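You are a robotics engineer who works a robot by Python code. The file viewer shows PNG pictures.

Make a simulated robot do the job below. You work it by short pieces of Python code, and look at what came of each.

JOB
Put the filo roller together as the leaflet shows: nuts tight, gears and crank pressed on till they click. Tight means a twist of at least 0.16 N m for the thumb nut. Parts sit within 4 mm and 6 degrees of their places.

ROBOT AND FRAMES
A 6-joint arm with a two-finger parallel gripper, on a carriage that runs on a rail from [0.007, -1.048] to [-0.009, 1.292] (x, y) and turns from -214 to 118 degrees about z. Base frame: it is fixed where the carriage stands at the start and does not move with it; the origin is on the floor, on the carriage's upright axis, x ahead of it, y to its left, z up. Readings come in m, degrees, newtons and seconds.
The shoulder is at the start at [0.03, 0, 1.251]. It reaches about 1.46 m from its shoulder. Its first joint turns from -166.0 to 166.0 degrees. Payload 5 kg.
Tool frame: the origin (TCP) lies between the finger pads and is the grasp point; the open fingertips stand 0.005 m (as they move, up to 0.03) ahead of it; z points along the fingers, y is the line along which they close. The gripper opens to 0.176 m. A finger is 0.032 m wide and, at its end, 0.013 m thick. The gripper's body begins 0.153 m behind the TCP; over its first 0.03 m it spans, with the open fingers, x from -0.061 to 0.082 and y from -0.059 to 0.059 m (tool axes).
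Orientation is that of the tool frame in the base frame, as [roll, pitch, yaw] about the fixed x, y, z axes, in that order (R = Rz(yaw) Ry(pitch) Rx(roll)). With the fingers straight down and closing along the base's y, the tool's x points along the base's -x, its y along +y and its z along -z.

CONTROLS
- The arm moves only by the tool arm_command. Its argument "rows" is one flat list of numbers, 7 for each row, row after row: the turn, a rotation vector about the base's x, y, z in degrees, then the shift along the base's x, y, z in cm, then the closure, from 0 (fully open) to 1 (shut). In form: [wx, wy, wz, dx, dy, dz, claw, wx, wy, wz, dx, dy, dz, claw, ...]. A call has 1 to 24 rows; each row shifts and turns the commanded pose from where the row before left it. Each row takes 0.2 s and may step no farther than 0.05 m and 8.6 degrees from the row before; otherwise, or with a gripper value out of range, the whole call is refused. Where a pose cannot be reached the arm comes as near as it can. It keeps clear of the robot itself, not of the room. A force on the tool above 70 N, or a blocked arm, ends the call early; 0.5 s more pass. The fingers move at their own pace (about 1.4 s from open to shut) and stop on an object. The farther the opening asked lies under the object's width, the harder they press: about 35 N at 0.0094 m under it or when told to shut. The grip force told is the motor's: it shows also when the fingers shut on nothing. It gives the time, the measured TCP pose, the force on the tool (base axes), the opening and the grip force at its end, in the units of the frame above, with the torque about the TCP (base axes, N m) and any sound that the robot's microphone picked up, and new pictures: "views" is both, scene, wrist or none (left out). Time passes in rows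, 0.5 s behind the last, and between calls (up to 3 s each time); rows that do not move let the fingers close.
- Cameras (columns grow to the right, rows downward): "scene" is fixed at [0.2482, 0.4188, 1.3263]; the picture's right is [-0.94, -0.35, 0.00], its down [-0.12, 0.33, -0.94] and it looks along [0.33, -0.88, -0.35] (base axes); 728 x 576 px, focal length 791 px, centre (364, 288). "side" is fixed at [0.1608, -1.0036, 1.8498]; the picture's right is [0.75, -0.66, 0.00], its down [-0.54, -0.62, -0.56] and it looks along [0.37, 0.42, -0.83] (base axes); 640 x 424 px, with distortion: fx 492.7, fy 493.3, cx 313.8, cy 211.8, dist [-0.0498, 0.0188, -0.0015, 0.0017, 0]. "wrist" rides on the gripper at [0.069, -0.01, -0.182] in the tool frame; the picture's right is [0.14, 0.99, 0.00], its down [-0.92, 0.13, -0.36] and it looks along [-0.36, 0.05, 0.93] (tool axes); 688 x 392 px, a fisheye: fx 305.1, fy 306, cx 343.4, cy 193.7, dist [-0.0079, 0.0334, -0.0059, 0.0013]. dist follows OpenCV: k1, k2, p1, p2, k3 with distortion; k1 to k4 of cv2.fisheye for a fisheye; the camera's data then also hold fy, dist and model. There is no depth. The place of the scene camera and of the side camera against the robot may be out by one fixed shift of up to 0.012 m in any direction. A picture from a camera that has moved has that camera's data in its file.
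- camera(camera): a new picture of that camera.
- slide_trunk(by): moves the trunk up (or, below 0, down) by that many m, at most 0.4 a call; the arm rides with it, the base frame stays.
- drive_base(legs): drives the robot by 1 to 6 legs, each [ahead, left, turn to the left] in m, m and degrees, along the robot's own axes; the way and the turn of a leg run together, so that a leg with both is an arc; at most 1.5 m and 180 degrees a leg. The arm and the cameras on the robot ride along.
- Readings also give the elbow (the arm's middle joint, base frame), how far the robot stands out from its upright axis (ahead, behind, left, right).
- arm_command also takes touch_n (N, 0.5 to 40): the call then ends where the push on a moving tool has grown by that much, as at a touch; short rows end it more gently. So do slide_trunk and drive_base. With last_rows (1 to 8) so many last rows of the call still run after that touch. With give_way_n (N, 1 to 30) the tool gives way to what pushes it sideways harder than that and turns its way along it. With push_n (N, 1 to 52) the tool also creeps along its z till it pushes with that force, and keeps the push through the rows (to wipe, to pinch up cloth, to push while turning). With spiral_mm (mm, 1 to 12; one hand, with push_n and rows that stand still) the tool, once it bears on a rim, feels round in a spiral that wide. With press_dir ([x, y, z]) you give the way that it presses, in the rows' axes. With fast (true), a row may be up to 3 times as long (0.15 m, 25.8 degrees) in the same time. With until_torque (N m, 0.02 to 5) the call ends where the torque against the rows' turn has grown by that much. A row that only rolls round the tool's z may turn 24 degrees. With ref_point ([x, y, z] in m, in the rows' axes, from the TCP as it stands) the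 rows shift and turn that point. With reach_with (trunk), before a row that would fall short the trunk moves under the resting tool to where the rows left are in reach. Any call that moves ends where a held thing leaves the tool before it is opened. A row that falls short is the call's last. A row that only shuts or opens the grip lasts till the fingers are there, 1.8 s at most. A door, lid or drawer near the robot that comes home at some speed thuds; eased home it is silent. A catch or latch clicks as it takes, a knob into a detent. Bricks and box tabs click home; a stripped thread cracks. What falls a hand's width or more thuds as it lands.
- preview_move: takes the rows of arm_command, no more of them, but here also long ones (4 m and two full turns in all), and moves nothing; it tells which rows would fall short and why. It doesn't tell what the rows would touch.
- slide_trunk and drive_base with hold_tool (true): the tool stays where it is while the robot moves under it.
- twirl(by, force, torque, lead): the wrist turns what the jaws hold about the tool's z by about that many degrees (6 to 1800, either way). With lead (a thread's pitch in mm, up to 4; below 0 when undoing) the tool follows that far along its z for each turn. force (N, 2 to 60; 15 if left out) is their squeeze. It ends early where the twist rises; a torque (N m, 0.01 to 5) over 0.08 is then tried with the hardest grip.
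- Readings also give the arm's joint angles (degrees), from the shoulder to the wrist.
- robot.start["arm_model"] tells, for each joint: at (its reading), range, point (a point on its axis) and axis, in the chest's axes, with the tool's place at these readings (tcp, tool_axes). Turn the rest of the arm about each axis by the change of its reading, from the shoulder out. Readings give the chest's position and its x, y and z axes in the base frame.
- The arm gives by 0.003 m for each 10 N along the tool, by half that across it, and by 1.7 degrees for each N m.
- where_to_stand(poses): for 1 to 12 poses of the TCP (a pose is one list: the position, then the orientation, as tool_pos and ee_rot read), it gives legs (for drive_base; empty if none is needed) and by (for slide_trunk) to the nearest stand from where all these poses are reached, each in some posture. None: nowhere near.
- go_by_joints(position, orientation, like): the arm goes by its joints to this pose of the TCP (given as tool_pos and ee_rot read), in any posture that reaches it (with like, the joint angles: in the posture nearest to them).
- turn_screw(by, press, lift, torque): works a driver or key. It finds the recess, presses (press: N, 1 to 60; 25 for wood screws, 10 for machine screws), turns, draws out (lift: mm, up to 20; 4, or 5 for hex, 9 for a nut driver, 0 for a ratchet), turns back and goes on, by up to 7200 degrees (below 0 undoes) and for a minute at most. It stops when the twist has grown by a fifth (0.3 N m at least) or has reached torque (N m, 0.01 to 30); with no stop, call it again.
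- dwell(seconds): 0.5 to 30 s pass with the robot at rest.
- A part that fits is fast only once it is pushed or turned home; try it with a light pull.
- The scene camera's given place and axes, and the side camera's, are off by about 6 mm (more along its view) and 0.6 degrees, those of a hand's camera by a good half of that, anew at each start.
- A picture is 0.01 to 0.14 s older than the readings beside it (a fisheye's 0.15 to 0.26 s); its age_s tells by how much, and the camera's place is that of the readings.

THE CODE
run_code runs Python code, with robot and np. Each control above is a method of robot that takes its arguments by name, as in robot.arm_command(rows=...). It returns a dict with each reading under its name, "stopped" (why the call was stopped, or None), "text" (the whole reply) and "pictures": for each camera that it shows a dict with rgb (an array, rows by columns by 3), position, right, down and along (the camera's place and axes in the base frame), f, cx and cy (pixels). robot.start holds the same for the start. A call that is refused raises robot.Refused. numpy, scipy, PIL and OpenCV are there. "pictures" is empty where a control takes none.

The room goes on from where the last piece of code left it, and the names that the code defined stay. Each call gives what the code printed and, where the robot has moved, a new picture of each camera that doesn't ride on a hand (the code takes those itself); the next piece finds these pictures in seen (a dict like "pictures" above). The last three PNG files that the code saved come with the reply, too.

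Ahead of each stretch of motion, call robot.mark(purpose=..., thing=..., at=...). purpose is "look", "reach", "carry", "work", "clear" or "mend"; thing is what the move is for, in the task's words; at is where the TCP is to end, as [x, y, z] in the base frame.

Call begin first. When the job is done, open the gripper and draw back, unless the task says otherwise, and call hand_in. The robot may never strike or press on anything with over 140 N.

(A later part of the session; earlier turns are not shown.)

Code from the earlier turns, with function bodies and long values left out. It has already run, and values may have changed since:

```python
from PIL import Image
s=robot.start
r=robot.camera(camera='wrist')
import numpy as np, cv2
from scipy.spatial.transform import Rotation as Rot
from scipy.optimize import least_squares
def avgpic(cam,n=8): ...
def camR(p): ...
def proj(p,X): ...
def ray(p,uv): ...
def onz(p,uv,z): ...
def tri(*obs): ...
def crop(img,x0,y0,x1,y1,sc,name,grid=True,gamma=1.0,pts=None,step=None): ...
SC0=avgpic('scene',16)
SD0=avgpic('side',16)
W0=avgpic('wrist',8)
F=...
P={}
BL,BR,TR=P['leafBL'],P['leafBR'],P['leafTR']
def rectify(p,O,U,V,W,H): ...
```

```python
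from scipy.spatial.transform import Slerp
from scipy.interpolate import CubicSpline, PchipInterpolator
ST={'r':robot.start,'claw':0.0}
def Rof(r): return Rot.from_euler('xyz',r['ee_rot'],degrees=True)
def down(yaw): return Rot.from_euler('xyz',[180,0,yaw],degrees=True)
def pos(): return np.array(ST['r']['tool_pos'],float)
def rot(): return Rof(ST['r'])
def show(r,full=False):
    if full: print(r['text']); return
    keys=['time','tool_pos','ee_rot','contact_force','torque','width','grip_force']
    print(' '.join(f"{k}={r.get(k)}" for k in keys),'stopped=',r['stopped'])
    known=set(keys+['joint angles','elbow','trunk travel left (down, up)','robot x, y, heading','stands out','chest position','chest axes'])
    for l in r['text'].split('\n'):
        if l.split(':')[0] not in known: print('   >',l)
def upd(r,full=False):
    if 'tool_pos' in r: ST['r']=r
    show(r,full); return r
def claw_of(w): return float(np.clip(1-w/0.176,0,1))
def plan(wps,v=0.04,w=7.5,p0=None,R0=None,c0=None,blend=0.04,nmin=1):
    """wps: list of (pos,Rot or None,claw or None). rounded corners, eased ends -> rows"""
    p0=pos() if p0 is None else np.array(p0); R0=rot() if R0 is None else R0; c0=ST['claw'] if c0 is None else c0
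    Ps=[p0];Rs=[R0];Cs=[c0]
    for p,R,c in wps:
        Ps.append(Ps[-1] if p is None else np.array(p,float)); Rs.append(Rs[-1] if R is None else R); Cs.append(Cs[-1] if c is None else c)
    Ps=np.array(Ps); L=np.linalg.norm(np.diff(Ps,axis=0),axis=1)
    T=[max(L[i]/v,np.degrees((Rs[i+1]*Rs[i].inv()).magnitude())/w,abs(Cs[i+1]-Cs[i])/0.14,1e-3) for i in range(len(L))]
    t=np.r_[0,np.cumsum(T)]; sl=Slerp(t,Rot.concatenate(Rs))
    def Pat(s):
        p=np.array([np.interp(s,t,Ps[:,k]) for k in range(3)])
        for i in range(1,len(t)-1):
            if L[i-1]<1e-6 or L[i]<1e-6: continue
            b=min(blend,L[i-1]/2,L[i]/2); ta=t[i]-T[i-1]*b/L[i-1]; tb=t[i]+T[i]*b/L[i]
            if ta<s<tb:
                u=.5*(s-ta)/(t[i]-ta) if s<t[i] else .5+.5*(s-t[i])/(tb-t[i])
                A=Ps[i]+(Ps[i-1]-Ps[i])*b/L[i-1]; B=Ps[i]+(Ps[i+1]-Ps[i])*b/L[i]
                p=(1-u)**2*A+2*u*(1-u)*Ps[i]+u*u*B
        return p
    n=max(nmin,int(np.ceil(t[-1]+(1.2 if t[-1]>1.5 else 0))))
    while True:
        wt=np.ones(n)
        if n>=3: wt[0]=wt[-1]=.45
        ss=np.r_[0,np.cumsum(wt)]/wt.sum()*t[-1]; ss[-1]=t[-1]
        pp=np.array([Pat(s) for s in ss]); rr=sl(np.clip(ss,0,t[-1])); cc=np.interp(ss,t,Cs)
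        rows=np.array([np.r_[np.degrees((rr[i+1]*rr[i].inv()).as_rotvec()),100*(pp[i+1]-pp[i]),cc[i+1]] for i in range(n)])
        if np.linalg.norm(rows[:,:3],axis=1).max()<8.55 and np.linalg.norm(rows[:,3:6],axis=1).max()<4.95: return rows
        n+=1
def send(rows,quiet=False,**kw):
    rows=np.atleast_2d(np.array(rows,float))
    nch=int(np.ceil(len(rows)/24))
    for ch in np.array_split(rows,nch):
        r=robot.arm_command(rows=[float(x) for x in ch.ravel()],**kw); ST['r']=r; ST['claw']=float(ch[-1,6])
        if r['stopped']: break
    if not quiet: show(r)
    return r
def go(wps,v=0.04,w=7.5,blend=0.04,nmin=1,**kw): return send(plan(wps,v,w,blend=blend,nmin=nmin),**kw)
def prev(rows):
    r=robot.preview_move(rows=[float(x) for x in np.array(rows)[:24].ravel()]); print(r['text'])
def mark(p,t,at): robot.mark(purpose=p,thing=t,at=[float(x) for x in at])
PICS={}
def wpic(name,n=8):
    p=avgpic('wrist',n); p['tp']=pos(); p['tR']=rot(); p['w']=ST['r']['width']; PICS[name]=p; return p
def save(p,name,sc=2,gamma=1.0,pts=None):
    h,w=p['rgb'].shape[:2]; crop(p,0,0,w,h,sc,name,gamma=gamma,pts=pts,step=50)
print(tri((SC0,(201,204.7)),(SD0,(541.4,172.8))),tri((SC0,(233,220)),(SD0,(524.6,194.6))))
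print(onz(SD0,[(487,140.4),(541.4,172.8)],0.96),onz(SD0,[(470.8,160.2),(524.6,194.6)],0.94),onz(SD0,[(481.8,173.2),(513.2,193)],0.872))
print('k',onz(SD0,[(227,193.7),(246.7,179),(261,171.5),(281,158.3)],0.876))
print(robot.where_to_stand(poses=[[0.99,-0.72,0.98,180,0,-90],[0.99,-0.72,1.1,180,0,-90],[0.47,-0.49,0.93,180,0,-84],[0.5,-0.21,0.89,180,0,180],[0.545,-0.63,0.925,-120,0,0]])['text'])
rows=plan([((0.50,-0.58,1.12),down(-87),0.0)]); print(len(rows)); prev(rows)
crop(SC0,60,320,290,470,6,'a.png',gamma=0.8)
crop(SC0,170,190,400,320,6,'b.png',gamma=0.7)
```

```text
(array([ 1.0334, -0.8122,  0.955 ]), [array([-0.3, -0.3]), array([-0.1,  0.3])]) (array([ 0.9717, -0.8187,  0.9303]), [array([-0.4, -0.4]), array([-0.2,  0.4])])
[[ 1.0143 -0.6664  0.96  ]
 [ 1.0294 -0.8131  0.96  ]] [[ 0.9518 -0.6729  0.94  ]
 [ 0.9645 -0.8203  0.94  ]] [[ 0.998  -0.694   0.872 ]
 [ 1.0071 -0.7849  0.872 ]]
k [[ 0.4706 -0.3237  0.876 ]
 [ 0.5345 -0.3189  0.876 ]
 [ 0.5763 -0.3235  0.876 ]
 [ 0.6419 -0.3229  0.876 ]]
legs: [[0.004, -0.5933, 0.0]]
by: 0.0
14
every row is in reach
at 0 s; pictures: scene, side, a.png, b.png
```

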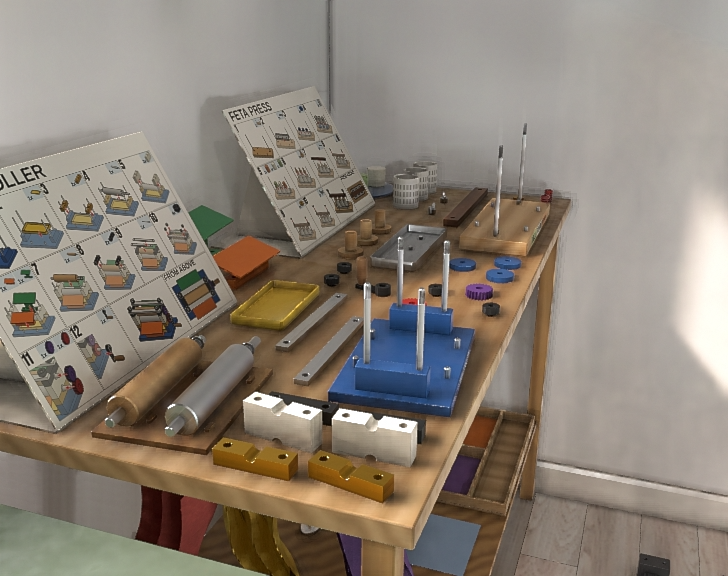

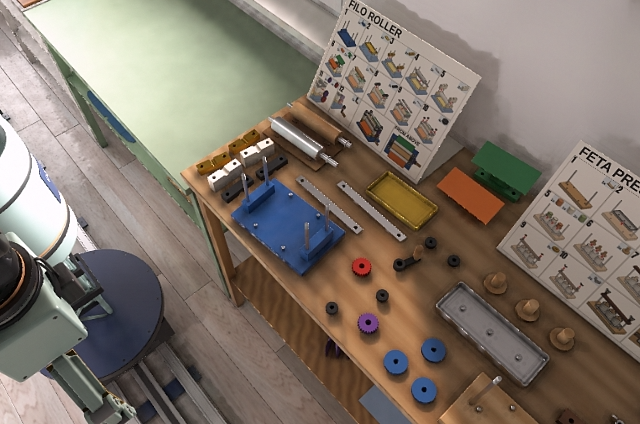

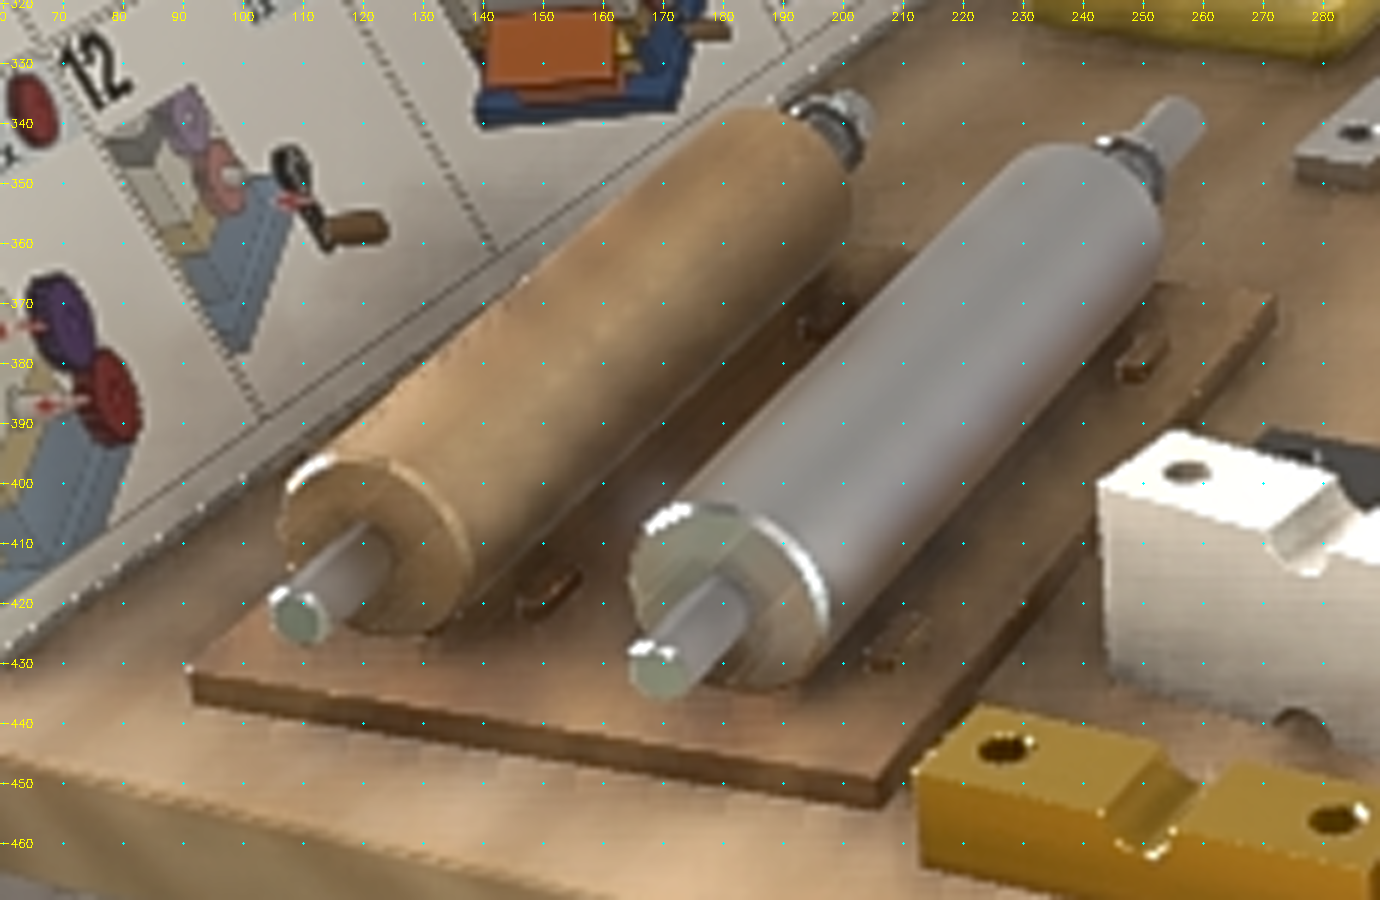

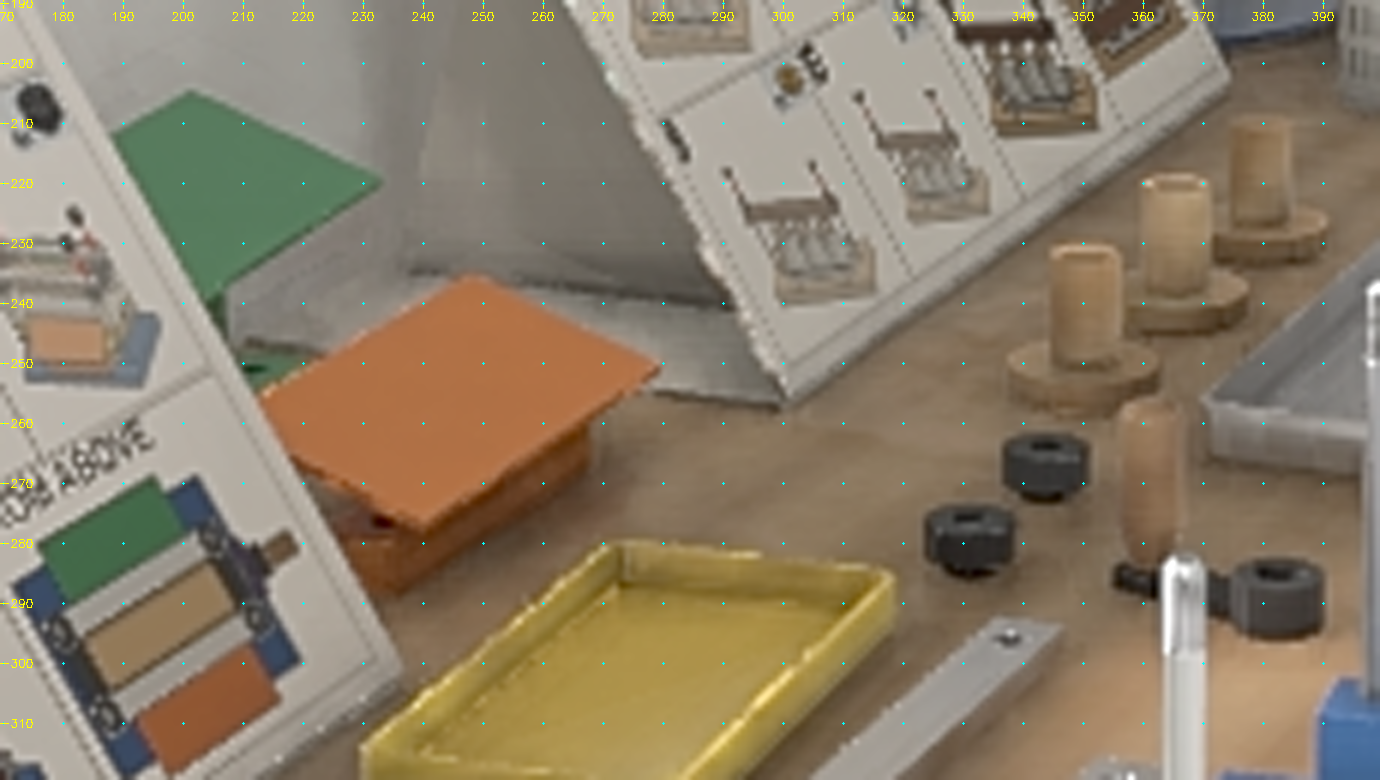

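```python
mark('reach','yellow tray',(0.55,-0.585,1.10))
r=go([((0.55,-0.585,1.10),down(-87),0.0)],v=0.045)
pA=wpic('A')
print(r['joint angles'])
r=upd(robot.drive_base(legs=[[0.0,-0.56,0.0]],hold_tool=True),True)
pB=wpic('B')
save(pA,'a.png'); save(pB,'b.png')
```

```text
time=3.4 tool_pos=[0.5505, -0.5841, 1.0999] ee_rot=[179.8, 0.0, -86.9] contact_force=[0.1, 1.0, 0.3] torque=[0.04, -0.02, -0.01] width=0.176 grip_force=0.0 stopped= None
   > joints allow a turn about the tool's z of: [310.0, -30.0]
[48.3, 37.0, 0.0, 99.5, -0.1, 43.6, -141.3]
time: 15.2
tool_pos: [0.5495, -0.5796, 1.1001]
ee_rot: [179.9, 0.2, -86.7]
contact_force: [-0.1, -0.9, 0.0]
torque: [0.01, 0.02, 0.0]
width: 0.176
grip_force: 0.1
joint angles: [2.9, 21.2, 0.0, 133.8, 0.4, 25.1, -96.2]
elbow: [0.3107, -0.5705, 1.8401]
trunk travel left (down, up): [-0.218, 0.132]
robot x, y, heading: [0.0026, -0.5595, 0.1]
stands out: [0.666, 0.247, 2.08, 0.72]
chest position: [0.0035, -0.5583, 1.2514]
chest axes: [[1.0, 0.0061, 0.0], [-0.0061, 1.0, -0.0002], [0.0, 0.0002, 1.0]]
at 15 s; pictures: scene, side, a.png, b.png
```

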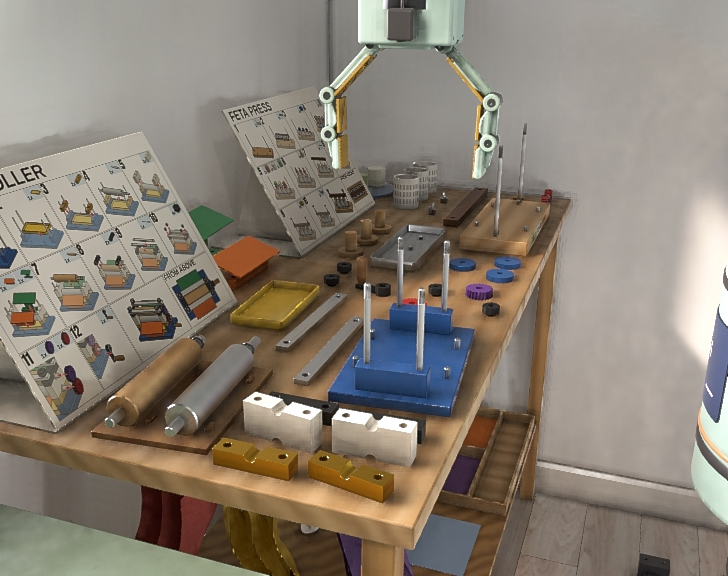

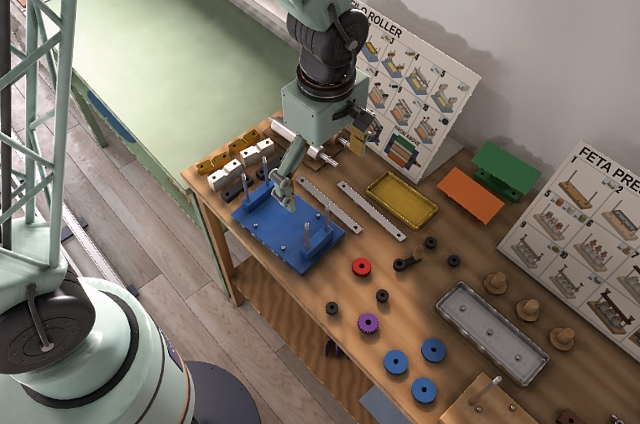

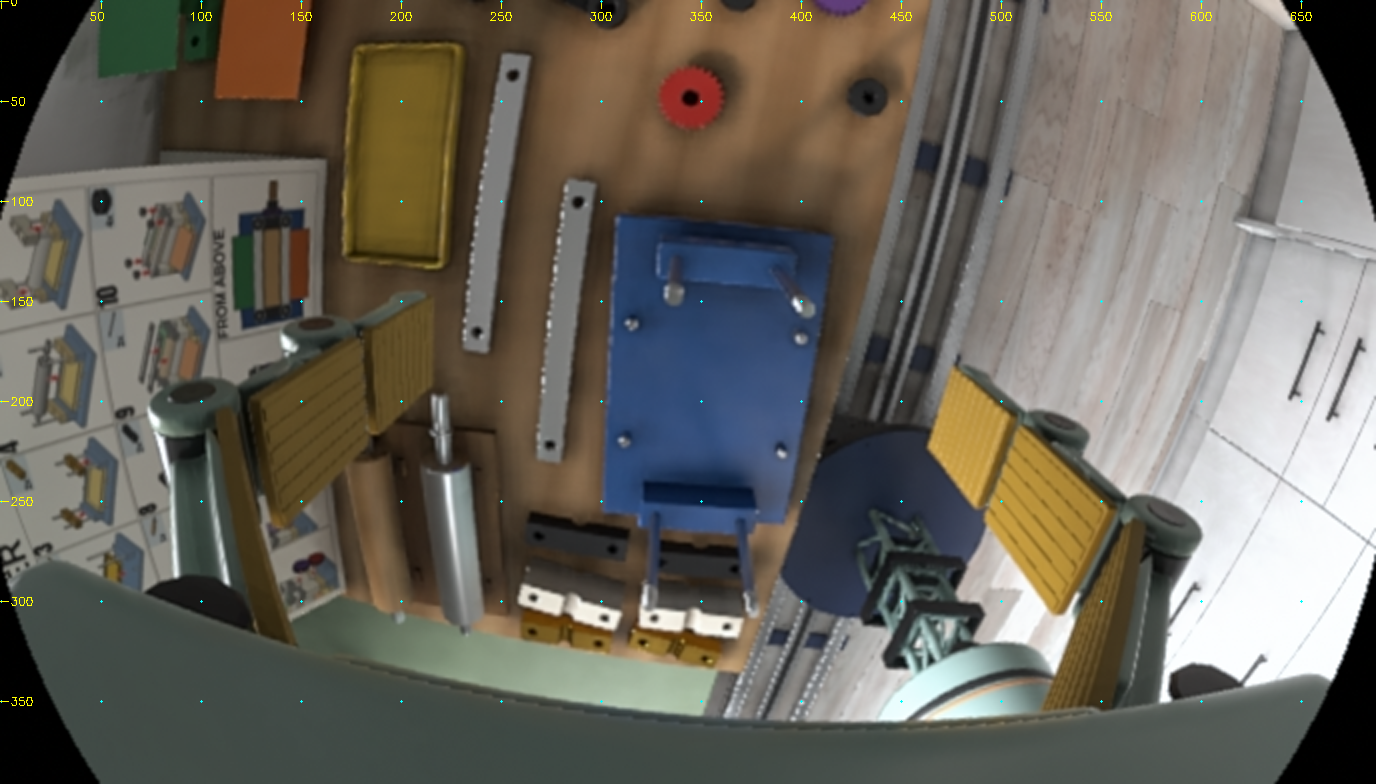

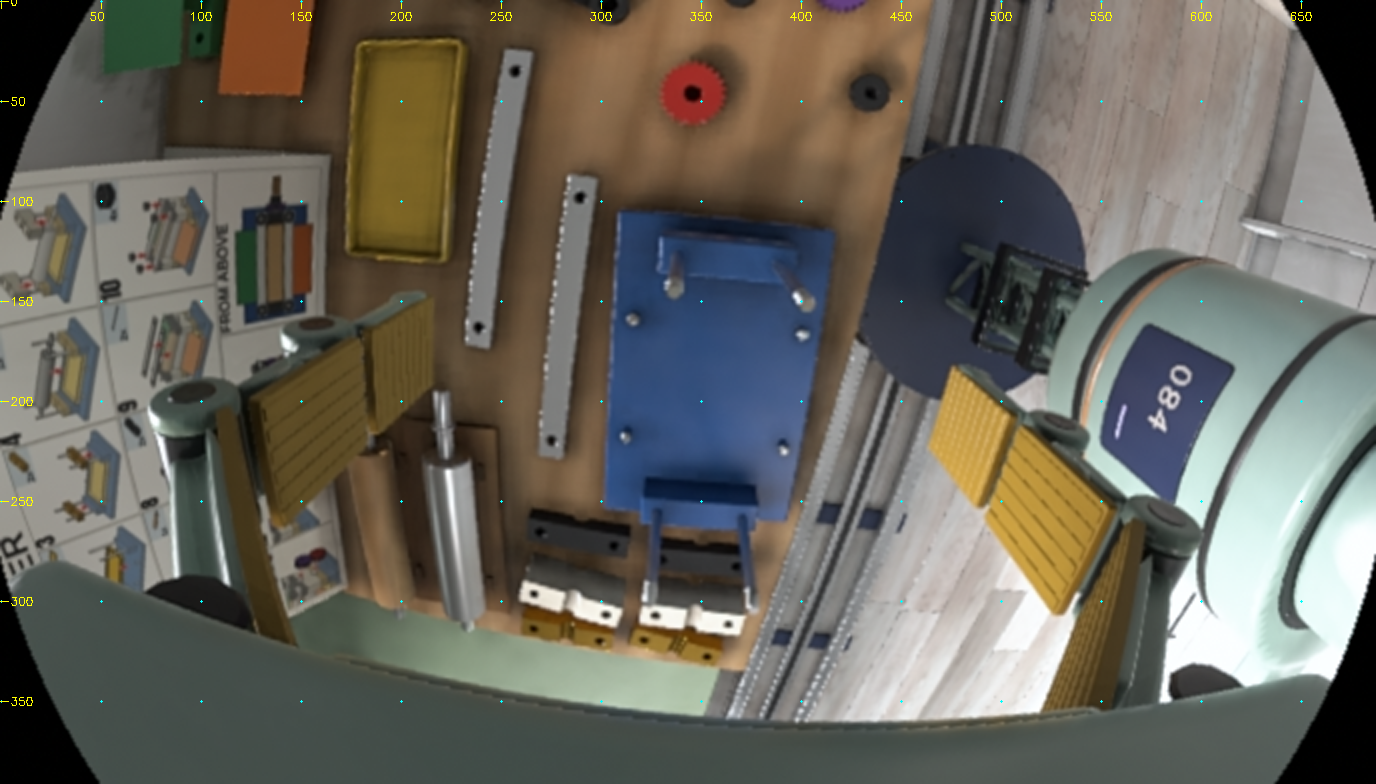

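```python
SCB=avgpic('scene',6); SDB=avgpic('side',6)
def T2W(pts,r=None):
    r=r or ST['r']; return np.array(r['tool_pos'])+Rof(r).apply(np.array(pts,float))
tips=[(sx*0.016,sy*0.088,0.005) for sx in(1,-1) for sy in (1,-1)]
crop(SCB,300,0,520,190,6,'a.png',pts=proj(SCB,T2W(tips)))
crop(SDB,250,60,400,230,7,'b.png',pts=proj(SDB,T2W(tips)))
pts=proj(pB,np.array(list(P.values())))
save(pB,'c.png',pts=np.r_[pts,proj(pB,T2W(tips))])
for p in (pA,pB):
    print(p['tR'].inv().apply(p['position']-p['tp']), p['tR'].inv().apply(np.array([p['right'],p['down'],p['along']])))
```

```text
[ 0.0687 -0.0089 -0.1813] [[ 0.1387  0.9904  0.0011]
 [-0.9229  0.1296 -0.3623]
 [-0.3591  0.0493  0.9321]]
[ 0.0691 -0.0092 -0.1816] [[ 0.1372  0.9905  0.0006]
 [-0.923   0.1281 -0.3627]
 [-0.3594  0.0493  0.9318]]
at 15 s; pictures: a.png, b.png, c.png
```

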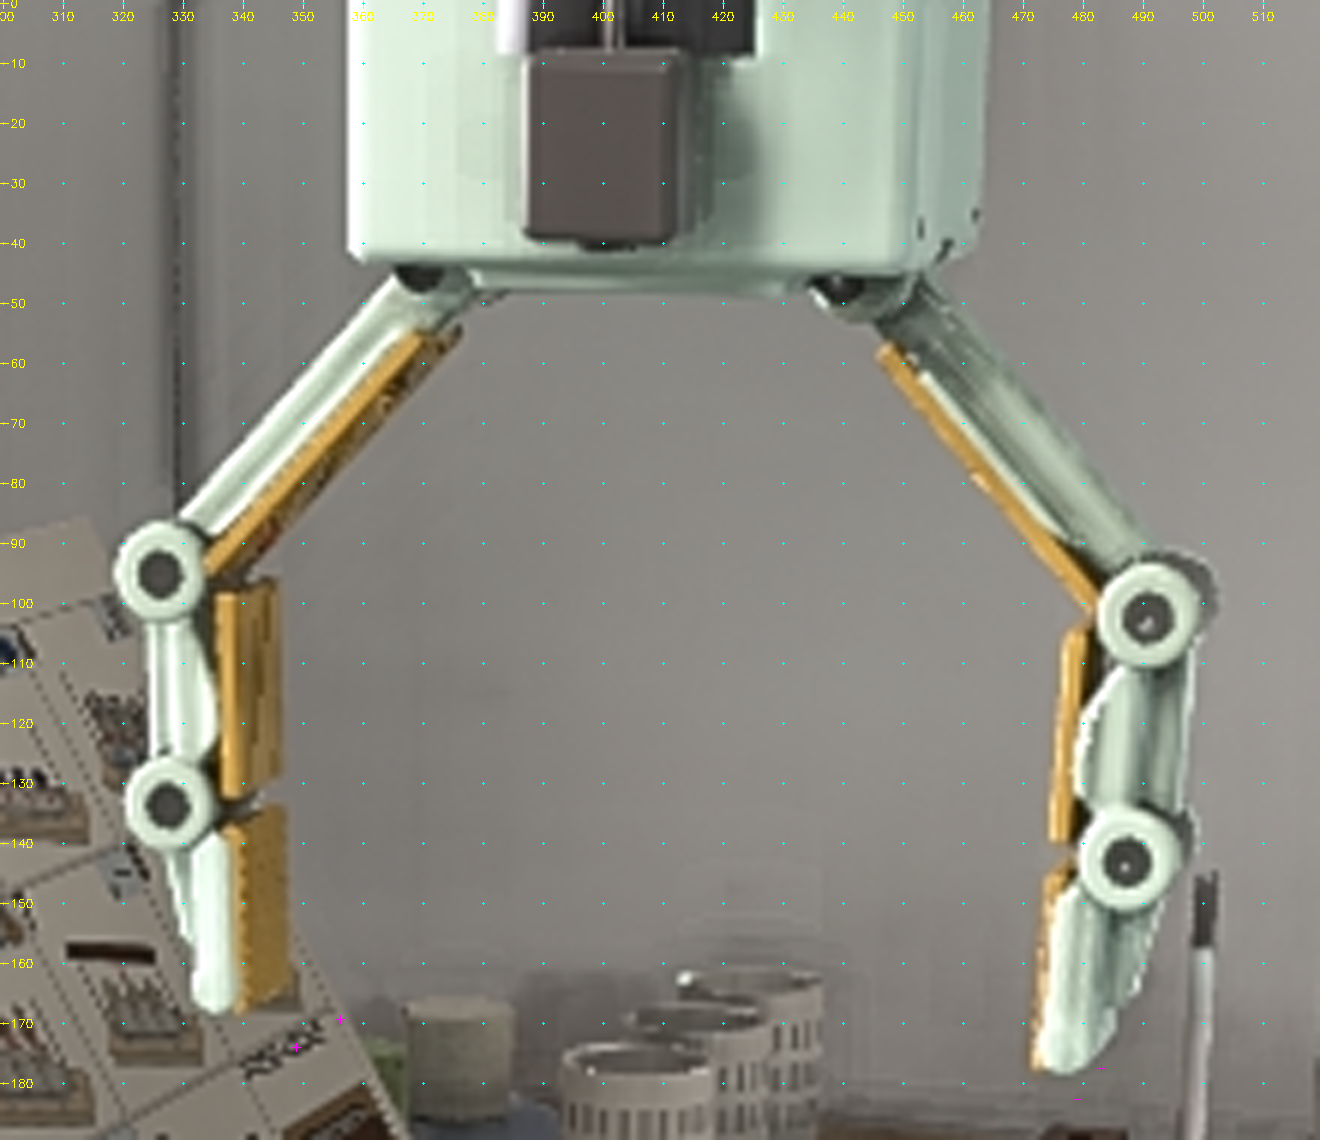

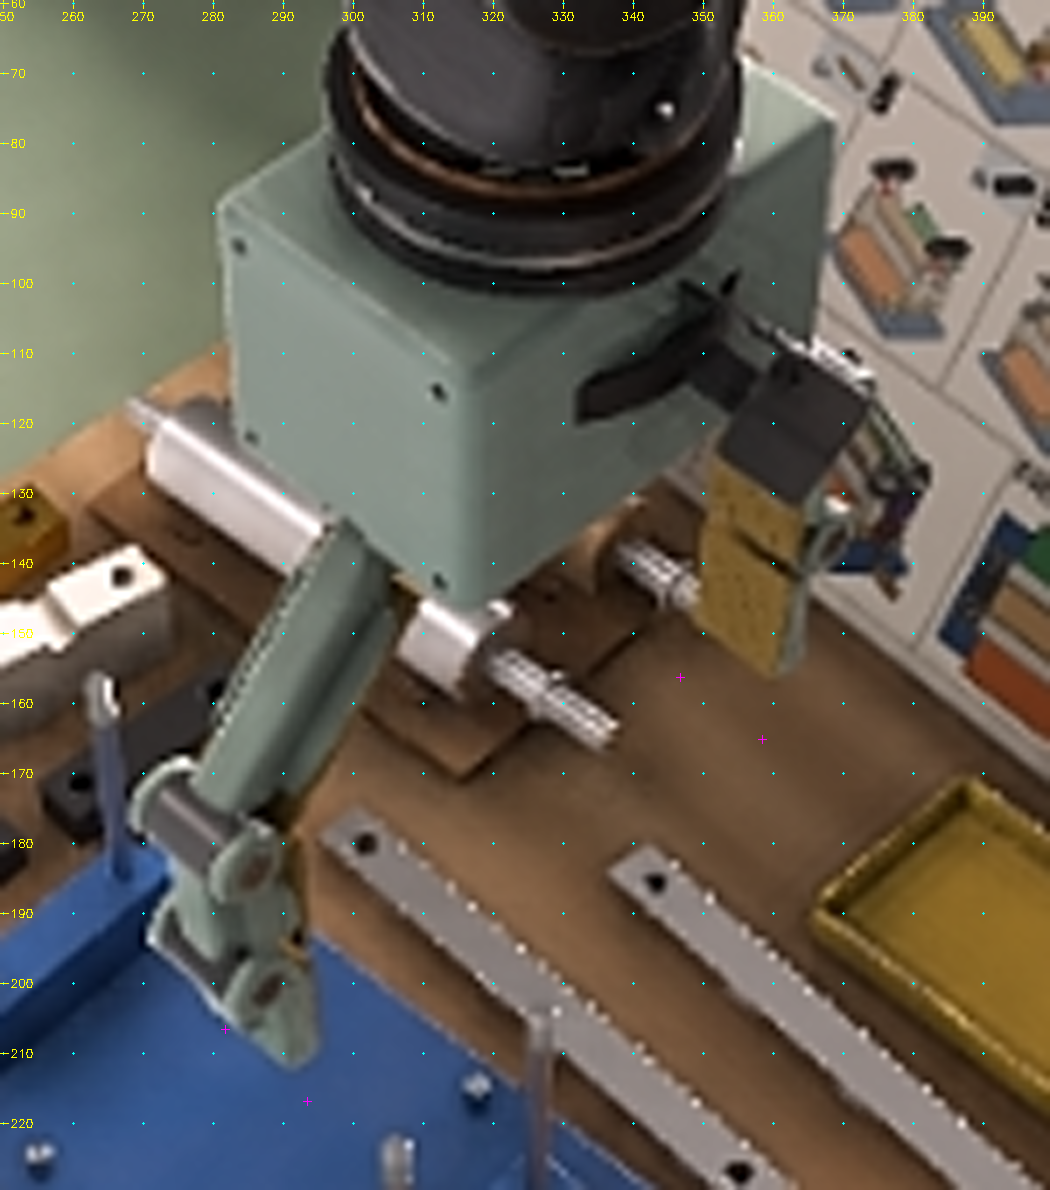

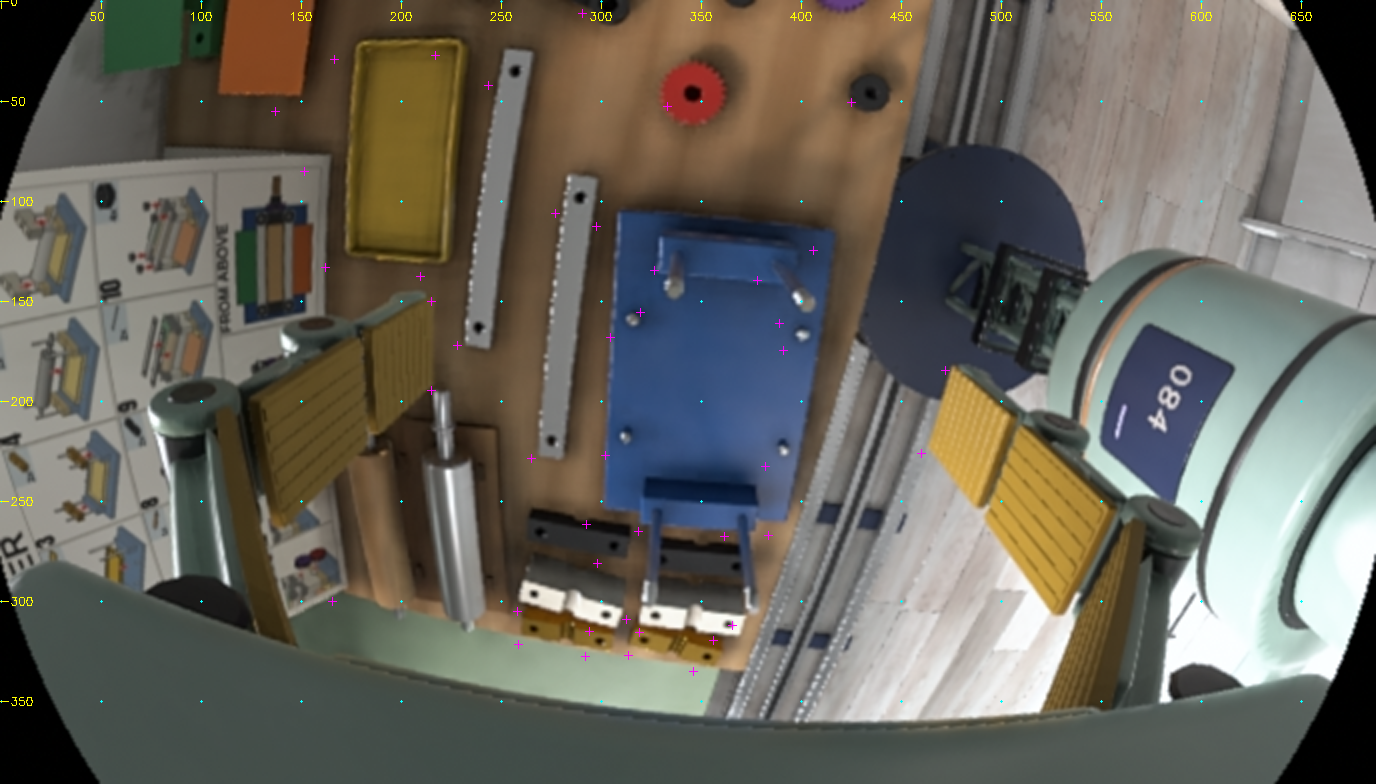

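```python
crop(pB,160,0,460,180,5,'a.png'); crop(pB,200,170,420,345,6,'b.png'); crop(pB,120,130,580,320,3,'c.png')
```

```text
at 15 s; pictures: a.png, b.png, c.png
```

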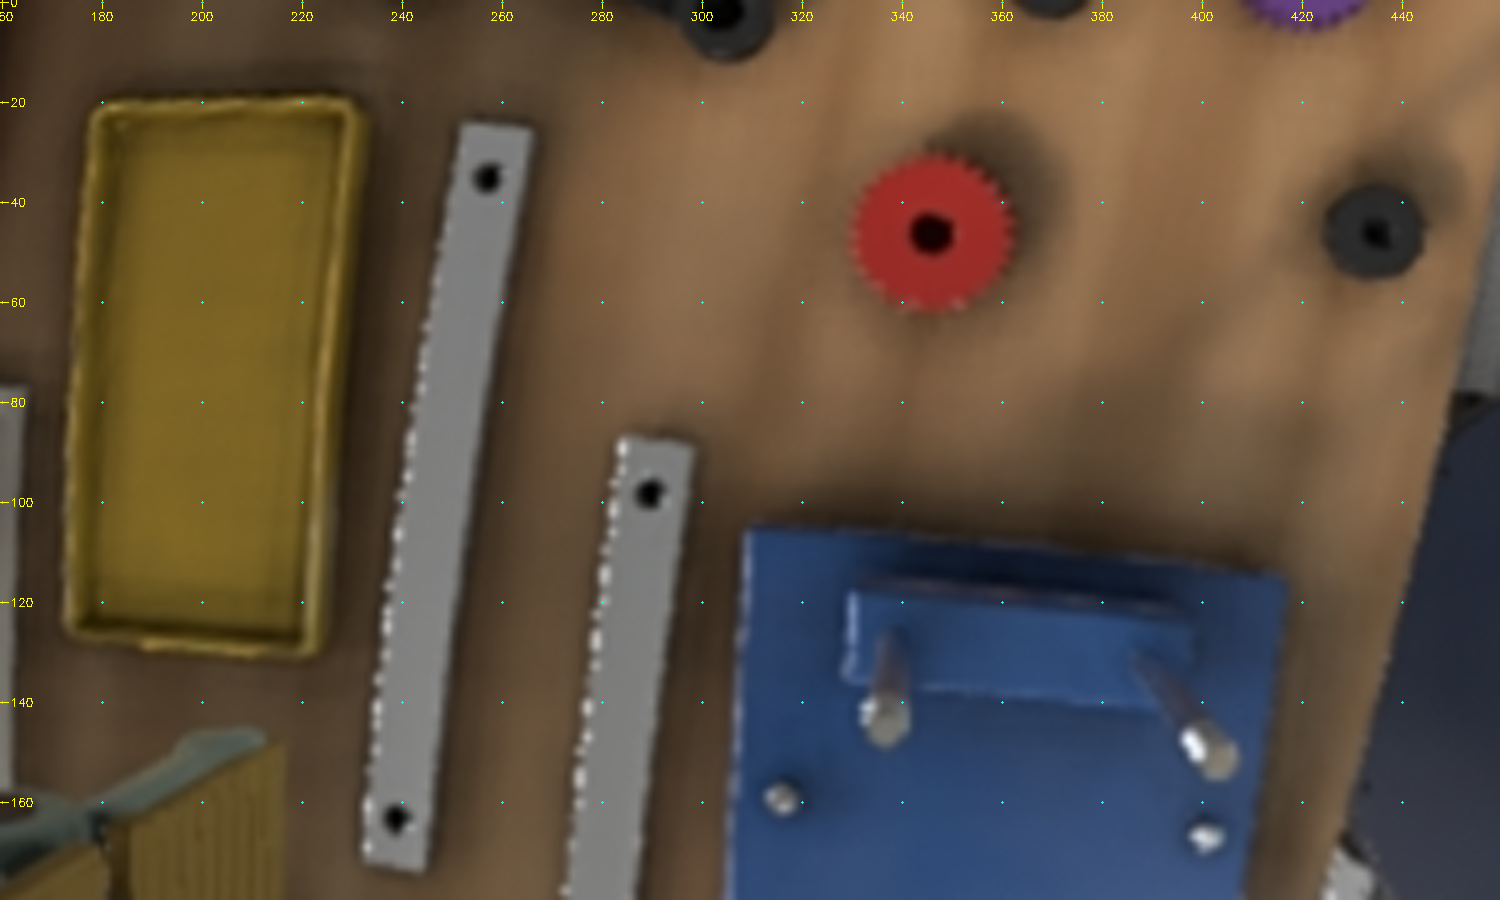

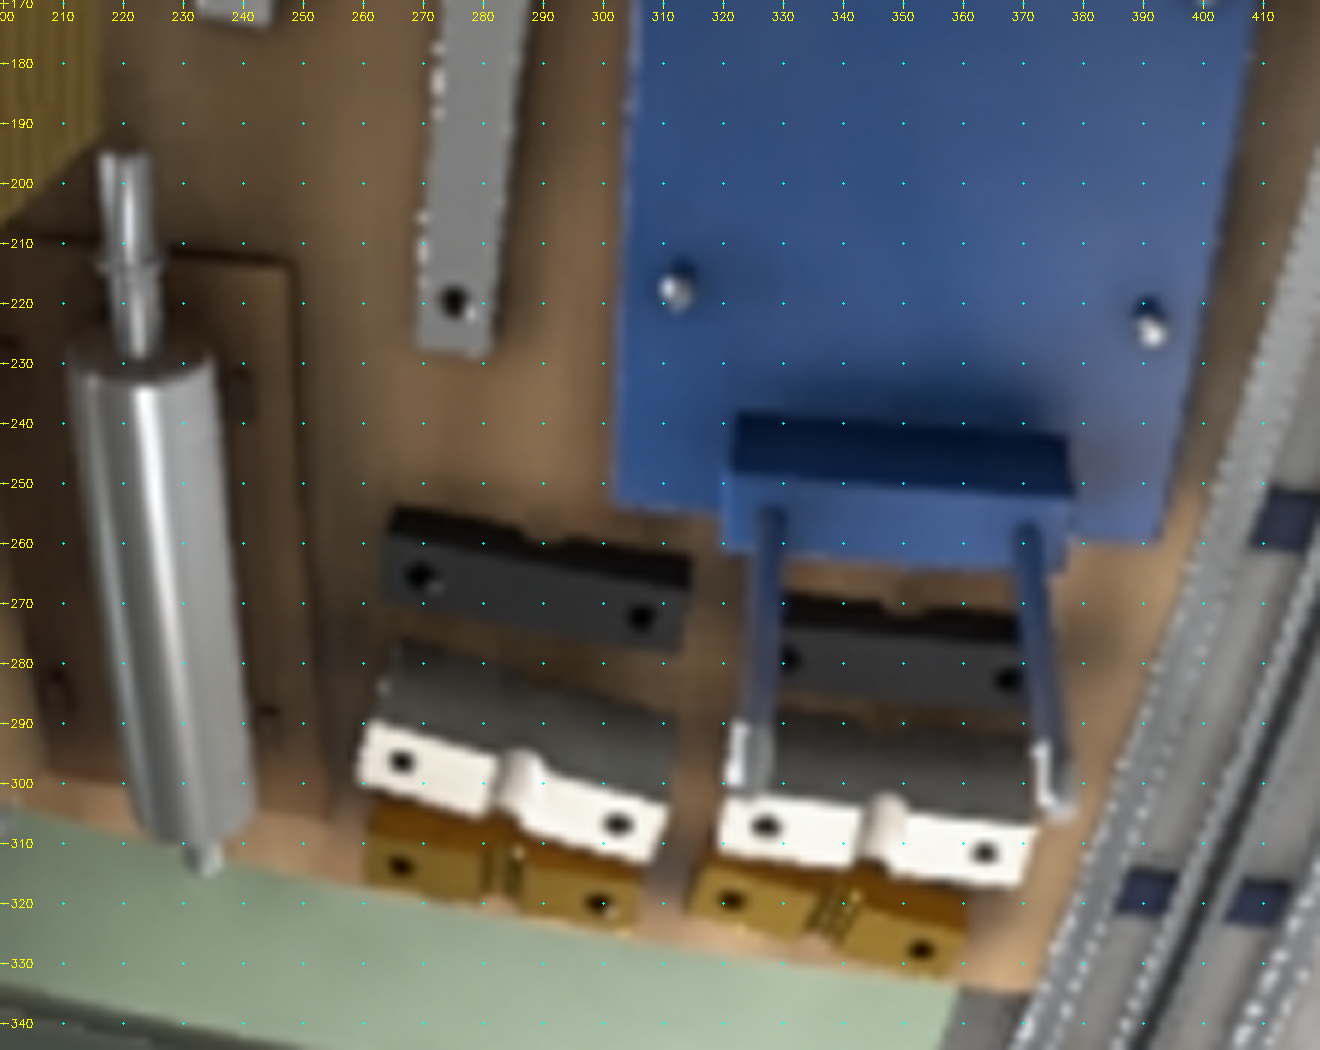

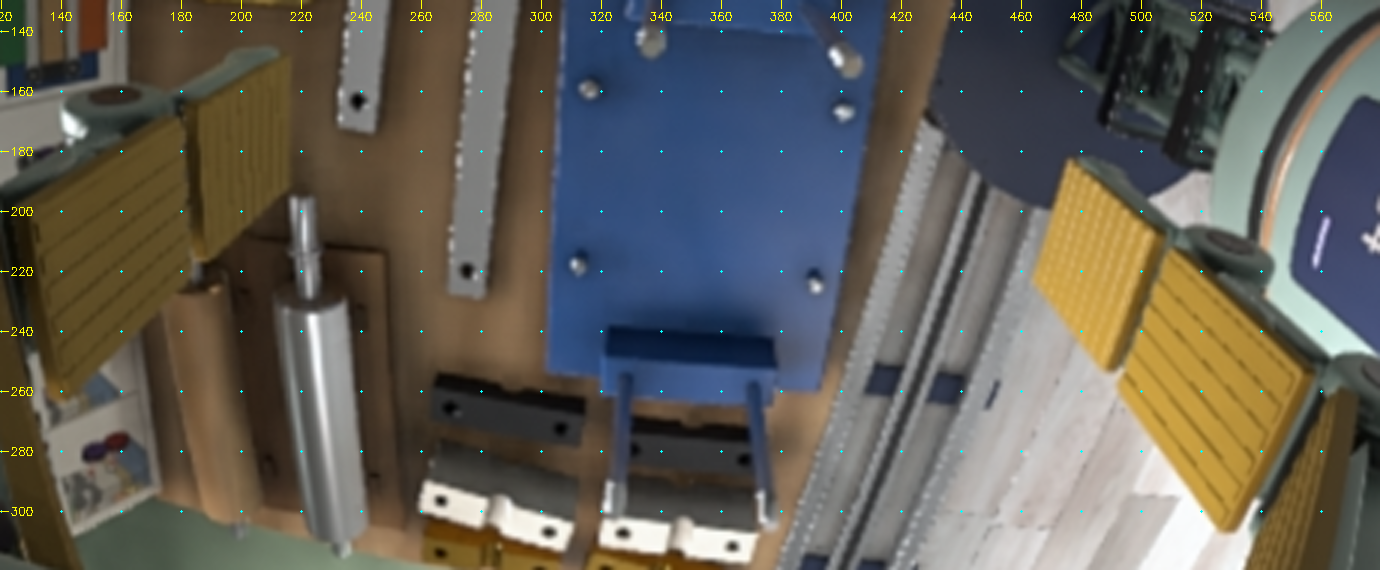

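```python
PICS['SC']=SC0; PICS['SD']=SD0
ren={'studA(+y,+x)':'studA','studB(+y,-x)':'studB','studC(-y,+x)':'studC'}
OBS={'SC':{},'SD':{}}
for k,(a,b) in F.items():
    sg=1.0 if k[:4] in('stud','foot','base','leaf','tray') or k[:2]=='or' else 0.5
    OBS['SC'][ren.get(k,k)]=(*a,sg); OBS['SD'][ren.get(k,k)]=(*b,sg)
P={ren.get(k,k):v for k,v in P.items()}
for k,uv in {'k1b':(227,193.7),'k2a':(281,158.3)}.items(): OBS['SD'][k]=(*uv,.5); P[k]=onz(SD0,uv,0.876)
def dark(p,uv,r=5,it=3):
    g=p['rgb'].astype(float).max(2); u,v=uv
    for i in range(it):
        x0,y0=max(0,int(round(u))-r-1),max(0,int(round(v))-r-1); sub=g[y0:y0+2*r+3,x0:x0+2*r+3]
        yy,xx=np.mgrid[y0:y0+sub.shape[0],x0:x0+sub.shape[1]]; d=np.hypot(xx-u,yy-v)
        bg=np.median(sub[(d>r-1)&(d<=r+.5)]); lo=sub[d<=r].min()
        w=np.clip((lo+.7*(bg-lo)-sub)/(.4*(bg-lo)+1e-6),0,1)*(d<=r)
        if w.sum()<1e-6: break
        u,v=(w*xx).sum()/w.sum(),(w*yy).sum()/w.sum()
    return u,v
holes={'b2b':(257,35),'b2a':(238.6,163.3),'b1b':(289.5,98.2),'b1a':(275,219.6),'red':(345.8,46.3),'nutA':(434.8,46),'k2a':(269.3,265.5),'k2b':(306.3,272.3),'k1b':(367.7,282.6),
'w2a':(266.5,296.5),'w2b':(302.5,306.8),'w1a':(327.2,307.1),'w1b':(363.6,311.5),'g2a':(266.4,313.8),'g2b':(299.2,320),'g1a':(321.5,319.6),'g1b':(353,327.8)}
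OBS['B']={};OBS['A']={}
for k,uv in holes.items():
    rr=7 if k=='red' else (5 if k[0] in 'bn' else 4)
    q=dark(pB,uv,rr); OBS['B'][k]=(*q,.4)
    X=onz(pB,q,P[k][2]); qa=dark(pA,proj(pA,X)[0],rr); OBS['A'][k]=(*qa,.4)
    print(k,np.round(np.array(q)-uv,1),np.round(qa-proj(pA,X)[0],1),end=' | ')
OBS['B'].update({'studC':(336.5,144.3,1),'studD':(402.6,151.3,1),'studA':(324,300.5,1.5),'studB':(375.5,303,1.2),'pin4':(315.8,159.5,.7),'pin3':(400.8,167.2,.7),'pin1':(312.2,218.2,.7),'pin2':(391.4,224.7,.7),
'basec3':(308.5,105,1),'basec2':(417,115,1),'basec4':(301.8,253.2,1),'basec1':(393,259.6,1),'tray3':(178.3,21,1.5),'tray4':(229.5,19.5,1.5),'tray2':(172.8,126.5,1.5),'tray1':(221.7,130.7,1.5),'or3':(150,47.5,1.5),'leafBR':(165,77,1.5)})
# finger tip corners: (wrist view, camera view, sx, sy, u, v)
FOBS=[('B','B',1,-1,216.3,148),('B','B',-1,-1,215.5,194.5),('B','B',1,1,476.5,182.5),('B','B',-1,1,463.5,223),
('B','SC',-1,-1,340.3,167.8),('B','SC',1,-1,348.5,163.5),('B','SC',-1,1,471.5,177.5),('B','SD',-1,-1,349,149),('B','SD',1,-1,360,156)]
DIST=[('studA','studB',.064),('studC','studD',.064),('b1a','b1b',.19),('b2a','b2b',.19)]
def nominal():
    ws=[p for p in PICS.values() if 'tp' in p]
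    t=np.mean([p['tR'].inv().apply(p['position']-p['tp']) for p in ws],0)
    R=Rot.concatenate([p['tR'].inv()*Rot.from_matrix(camR(p).T) for p in ws]).mean()
    return t,R
def toolpose(p):
    t,R=NOM; Rt=Rot.from_matrix(camR(p).T)*R.inv(); return p['position']-Rt.apply(t),Rt
def corr(p,c,n=None):
    q=dict(p); Rc=Rot.from_matrix(camR(p).T)
    if p.get('model')=='fisheye':
        q['position']=p['position']+Rc.apply(c[:3]); Rn=Rc*Rot.from_rotvec(c[3:6])
        if n is not None: q['position']=q['position']+n[:3]; Rn=Rot.from_rotvec(n[3:6])*Rn
    else:
        q['position']=p['position']+c[:3]; Rn=Rc*Rot.from_rotvec(c[3:6])
    M=Rn.as_matrix().T; q['right'],q['down'],q['along']=M; return q
def ext(w,e0=0.005,L=0.088,a=0.029): return e0+np.sqrt(L*L-(w/2-a)**2)-np.sqrt(L*L-(0.088-a)**2)
CAL={'SC':np.zeros(6),'SD':np.zeros(6),'W':np.zeros(6),'n':{},'fing':np.array([.016,.005,0.,0.])}
SAMEZ=[]
def BA(sn=(0.0003,0.0007),verbose=True):
    global NOM
    NOM=nominal()
    cnt={}
    for v in OBS:
        for k in OBS[v]: cnt[k]=cnt.get(k,0)+1
    names=[k for k in cnt if cnt[k]>=2]; ix={k:i for i,k in enumerate(names)}
    for k in names:
        if k not in P: P[k]=tri(*[(C(v),OBS[v][k][:2]) for v in OBS if k in OBS[v]])[0]
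    wv=[v for v in OBS if v not in('SC','SD')]
    x0=np.r_[CAL['SC'],CAL['SD'],CAL['W'],CAL['fing'],np.concatenate([CAL['n'].get(v,np.zeros(6)) for v in wv]),np.concatenate([P[k] for k in names])]
    TP={v:toolpose(PICS[v]) for v in wv}
    def res(x,detail=False):
        n={v:x[22+6*i:28+6*i] for i,v in enumerate(wv)}; X=x[22+6*len(wv):].reshape(-1,3); out=[]; D={}
        cams={'SC':corr(SC0,x[:6]),'SD':corr(SD0,x[6:12])}
        for v in wv: cams[v]=corr(PICS[v],x[12:18],n[v])
        for v in OBS:
            ks=[k for k in OBS[v] if k in ix]
            if not ks: continue
            o=np.array([OBS[v][k] for k in ks]); e=proj(cams[v],X[[ix[k] for k in ks]])-o[:,:2]; out.append((e/o[:,2:3]).ravel())
            D[v]=dict(zip(ks,e))
        hw,e0,dg,de=x[18:22]; D['f']={}
        for (w,c,sx,sy,u,vv) in FOBS:
            tp,tR=TP[w]; wd=PICS[w]['w']; q=tp+tR.apply([sx*hw,sy*(wd/2+dg),ext(wd,e0)+(de if wd<.15 else 0)])
            e=proj(corr(PICS[w],x[12:18]) if c==w else cams[c],q)[0]-[u,vv]; out.append(e/1.0); D['f'][(w,c,sx,sy)]=e
        out+= [(x[:3]-x[6:9])/.009,(x[:3]+x[6:9])/2/.01,x[3:6]/.01,x[9:12]/.01,x[12:15]/.0035,x[15:18]/.006,(x[18:22]-[.016,.005,0,0])/[.002,.002,.002,.003]]
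        for v in wv: out+=[n[v][:3]/sn[0],n[v][3:]/sn[1]]
        for a,b,d in DIST:
            if a in ix and b in ix: out.append([(np.linalg.norm(X[ix[a]]-X[ix[b]])-d)/.002])
        for g in SAMEZ:
            z=X[[ix[k] for k in g if k in ix],2]; out.append((z-z.mean())/.0002)
        return D if detail else np.concatenate(out)
    s=least_squares(res,x0,loss='soft_l1',f_scale=1.5,x_scale=1e-3,max_nfev=25); x=s.x
    CAL.update(SC=x[:6],SD=x[6:12],W=x[12:18],fing=x[18:22]); CAL['n']={v:x[22+6*i:28+6*i] for i,v in enumerate(wv)}
    X=x[22+6*len(wv):].reshape(-1,3)
    for k in names: P[k]=X[ix[k]]
    sd=np.sqrt(np.diag(np.linalg.inv(s.jac.T@s.jac)))
    if verbose:
        for k in('SC','SD','W','fing'): print(k,CAL[k])
        print('sdW',sd[12:18],'sd pt',np.median(sd[22+6*len(wv):].reshape(-1,3),0))
        D=res(x,True)
        for v in D: print(v,'rms',np.sqrt(np.mean(np.array(list(D[v].values()))**2)).round(2),{k:e.round(1).tolist() for k,e in D[v].items() if np.abs(e).max()>1.2}, CAL['n'].get(v,''))
def C(v):
    if isinstance(v,str): return corr(PICS[v],CAL[v]) if v in('SC','SD') else corr(PICS[v],CAL['W'],CAL['n'].get(v))
    return corr(v,CAL['W'] if v.get('model')=='fisheye' else (CAL['SD'] if v.get('model')=='radial' else CAL['SC']))
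SAMEZ=[['b1a','b1b','b2a','b2b'],['g1a','g1b','g2a','g2b'],['w1a','w1b','w2a','w2b'],['k1a','k1b','k2a','k2b'],['studA','studB','studC','studD'],['pin1','pin2','pin3','pin4']]
print(); BA()
for k in P: print(k,P[k],end=' | ')
```

```text
b2b [0.1 0.2] [-0.5 -1.7] | b2a [ 0.1 -0.1] [-0.7 -1.4] | b1b [-0.1  0.1] [-0.5 -1.6] | b1a [0.1 0.2] [-0.6 -1.2] | red [0. 0.] [-0.4 -1.5] | nutA [-0.   0.4] [-0.3 -1.3] | k2a [ 0.1 -0.1] [-0.6 -1. ] | k2b [0.1 0.1] [-0.8 -1.1] | k1b [-0.2  0.2] [-0.7 -1.4] | w2a [0. 0.] [-0.6 -1. ] | w2b [0.1 0.1] [-0.9 -1.1] | w1a [0.  0.2] [-0.7 -1.3] | w1b [0.1 0.3] [-0.6 -1.4] | g2a [-0.1  0.2] [-1.  -1.2] | g2b [ 0. -0.] [-0.7 -1.2] | g1a [0. 0.] [-0.9 -1.6] | g1b [0.1 0.2] [-1.3 -1.5] | 
SC [-0.0017 -0.0041 -0.0054 -0.0029  0.008  -0.0049]
SD [-0.0086 -0.0032 -0.0036 -0.0074  0.0016  0.0073]
W [-0.0015 -0.0001  0.     -0.0079 -0.0019 -0.0001]
fing [ 0.0161  0.0048  0.0008 -0.    ]
sdW [0.0009 0.0011 0.0018 0.0039 0.0031 0.003 ] sd pt [0.0013 0.0019 0.0025]
SC rms 0.18 {} 
SD rms 0.32 {'basec2': [0.2, 2.1]} 
B rms 0.32 {} [ 0.0002 -0.0002 -0.     -0.0009 -0.0007 -0.0005]
A rms 0.13 {} [-0.0002  0.0003  0.0001  0.0014  0.0006  0.0007]
f rms 0.75 {('B', 'B', -1, -1): [0.8, -2.0], ('B', 'SD', -1, -1): [-1.0, -1.2]} 
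studA [ 0.5399 -0.3969  0.9991] | studB [ 0.4763 -0.4039  0.9991] | studC [ 0.5597 -0.5852  0.9991] | studD [ 0.4958 -0.5915  0.9991] | footA [ 0.5388 -0.3952  0.8989] | footB [ 0.4744 -0.4019  0.8987] | footC [ 0.5588 -0.5858  0.8978] | footD [ 0.4946 -0.592   0.8982] | pin1 [ 0.5717 -0.443   0.879 ] | pin2 [ 0.4538 -0.4553  0.879 ] | pin3 [ 0.4632 -0.5447  0.879 ] | pin4 [ 0.5809 -0.5321  0.879 ] | g1a [ 0.5252 -0.2288  0.8682] | g1b [ 0.4621 -0.2175  0.8681] | g2a [ 0.6302 -0.2163  0.8681] | g2b [ 0.5661 -0.217   0.8681] | w1a [ 0.522  -0.2834  0.8902] | w1b [ 0.4578 -0.2851  0.8902] | w2a [ 0.6279 -0.2826  0.8902] | w2b [ 0.564  -0.2744  0.8902] | k2b [ 0.5669 -0.3328  0.8661] | b1a [ 0.6303 -0.4162  0.8559] | b1b [ 0.6335 -0.6064  0.8559] | b2a [ 0.697  -0.4988  0.8559] | b2b [ 0.6947 -0.6887  0.8559] | purple [ 0.4876 -0.7944  0.8623] | red [ 0.5705 -0.6905  0.8624] | crankhub [ 0.6374 -0.7435  0.8638] | nutA [ 0.4527 -0.7192  0.8644] | nutB [ 0.5547 -0.771   0.8636] | nutC [ 0.7326 -0.7521  0.8644] | nutD [ 0.7359 -0.8191  0.8637] | basec1 [ 0.4312 -0.386   0.8653] | basec2 [ 0.4558 -0.6183  0.8655] | basec3 [ 0.604  -0.6024  0.864 ] | basec4 [ 0.5793 -0.3698  0.8653] | or1 [ 0.9191 -0.8098  0.8988] | or2 [ 0.8572 -0.8109  0.8759] | or3 [ 0.8563 -0.66    0.8762] | leafBR [ 0.8397 -0.6153  0.8522] | leafTR [ 0.9894 -0.6158  1.1118] | leafBL [ 0.8383 -0.1944  0.8512] | tray1 [ 0.7271 -0.547   0.862 ] | tray2 [ 0.8089 -0.5436  0.8646] | tray3 [ 0.8177 -0.7007  0.8627] | tray4 [ 0.7357 -0.706   0.8637] | k1b [ 0.4608 -0.3316  0.866 ] | k2a [ 0.631  -0.3326  0.8661] |
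at 15 s; pictures: none, as the robot has not moved
```

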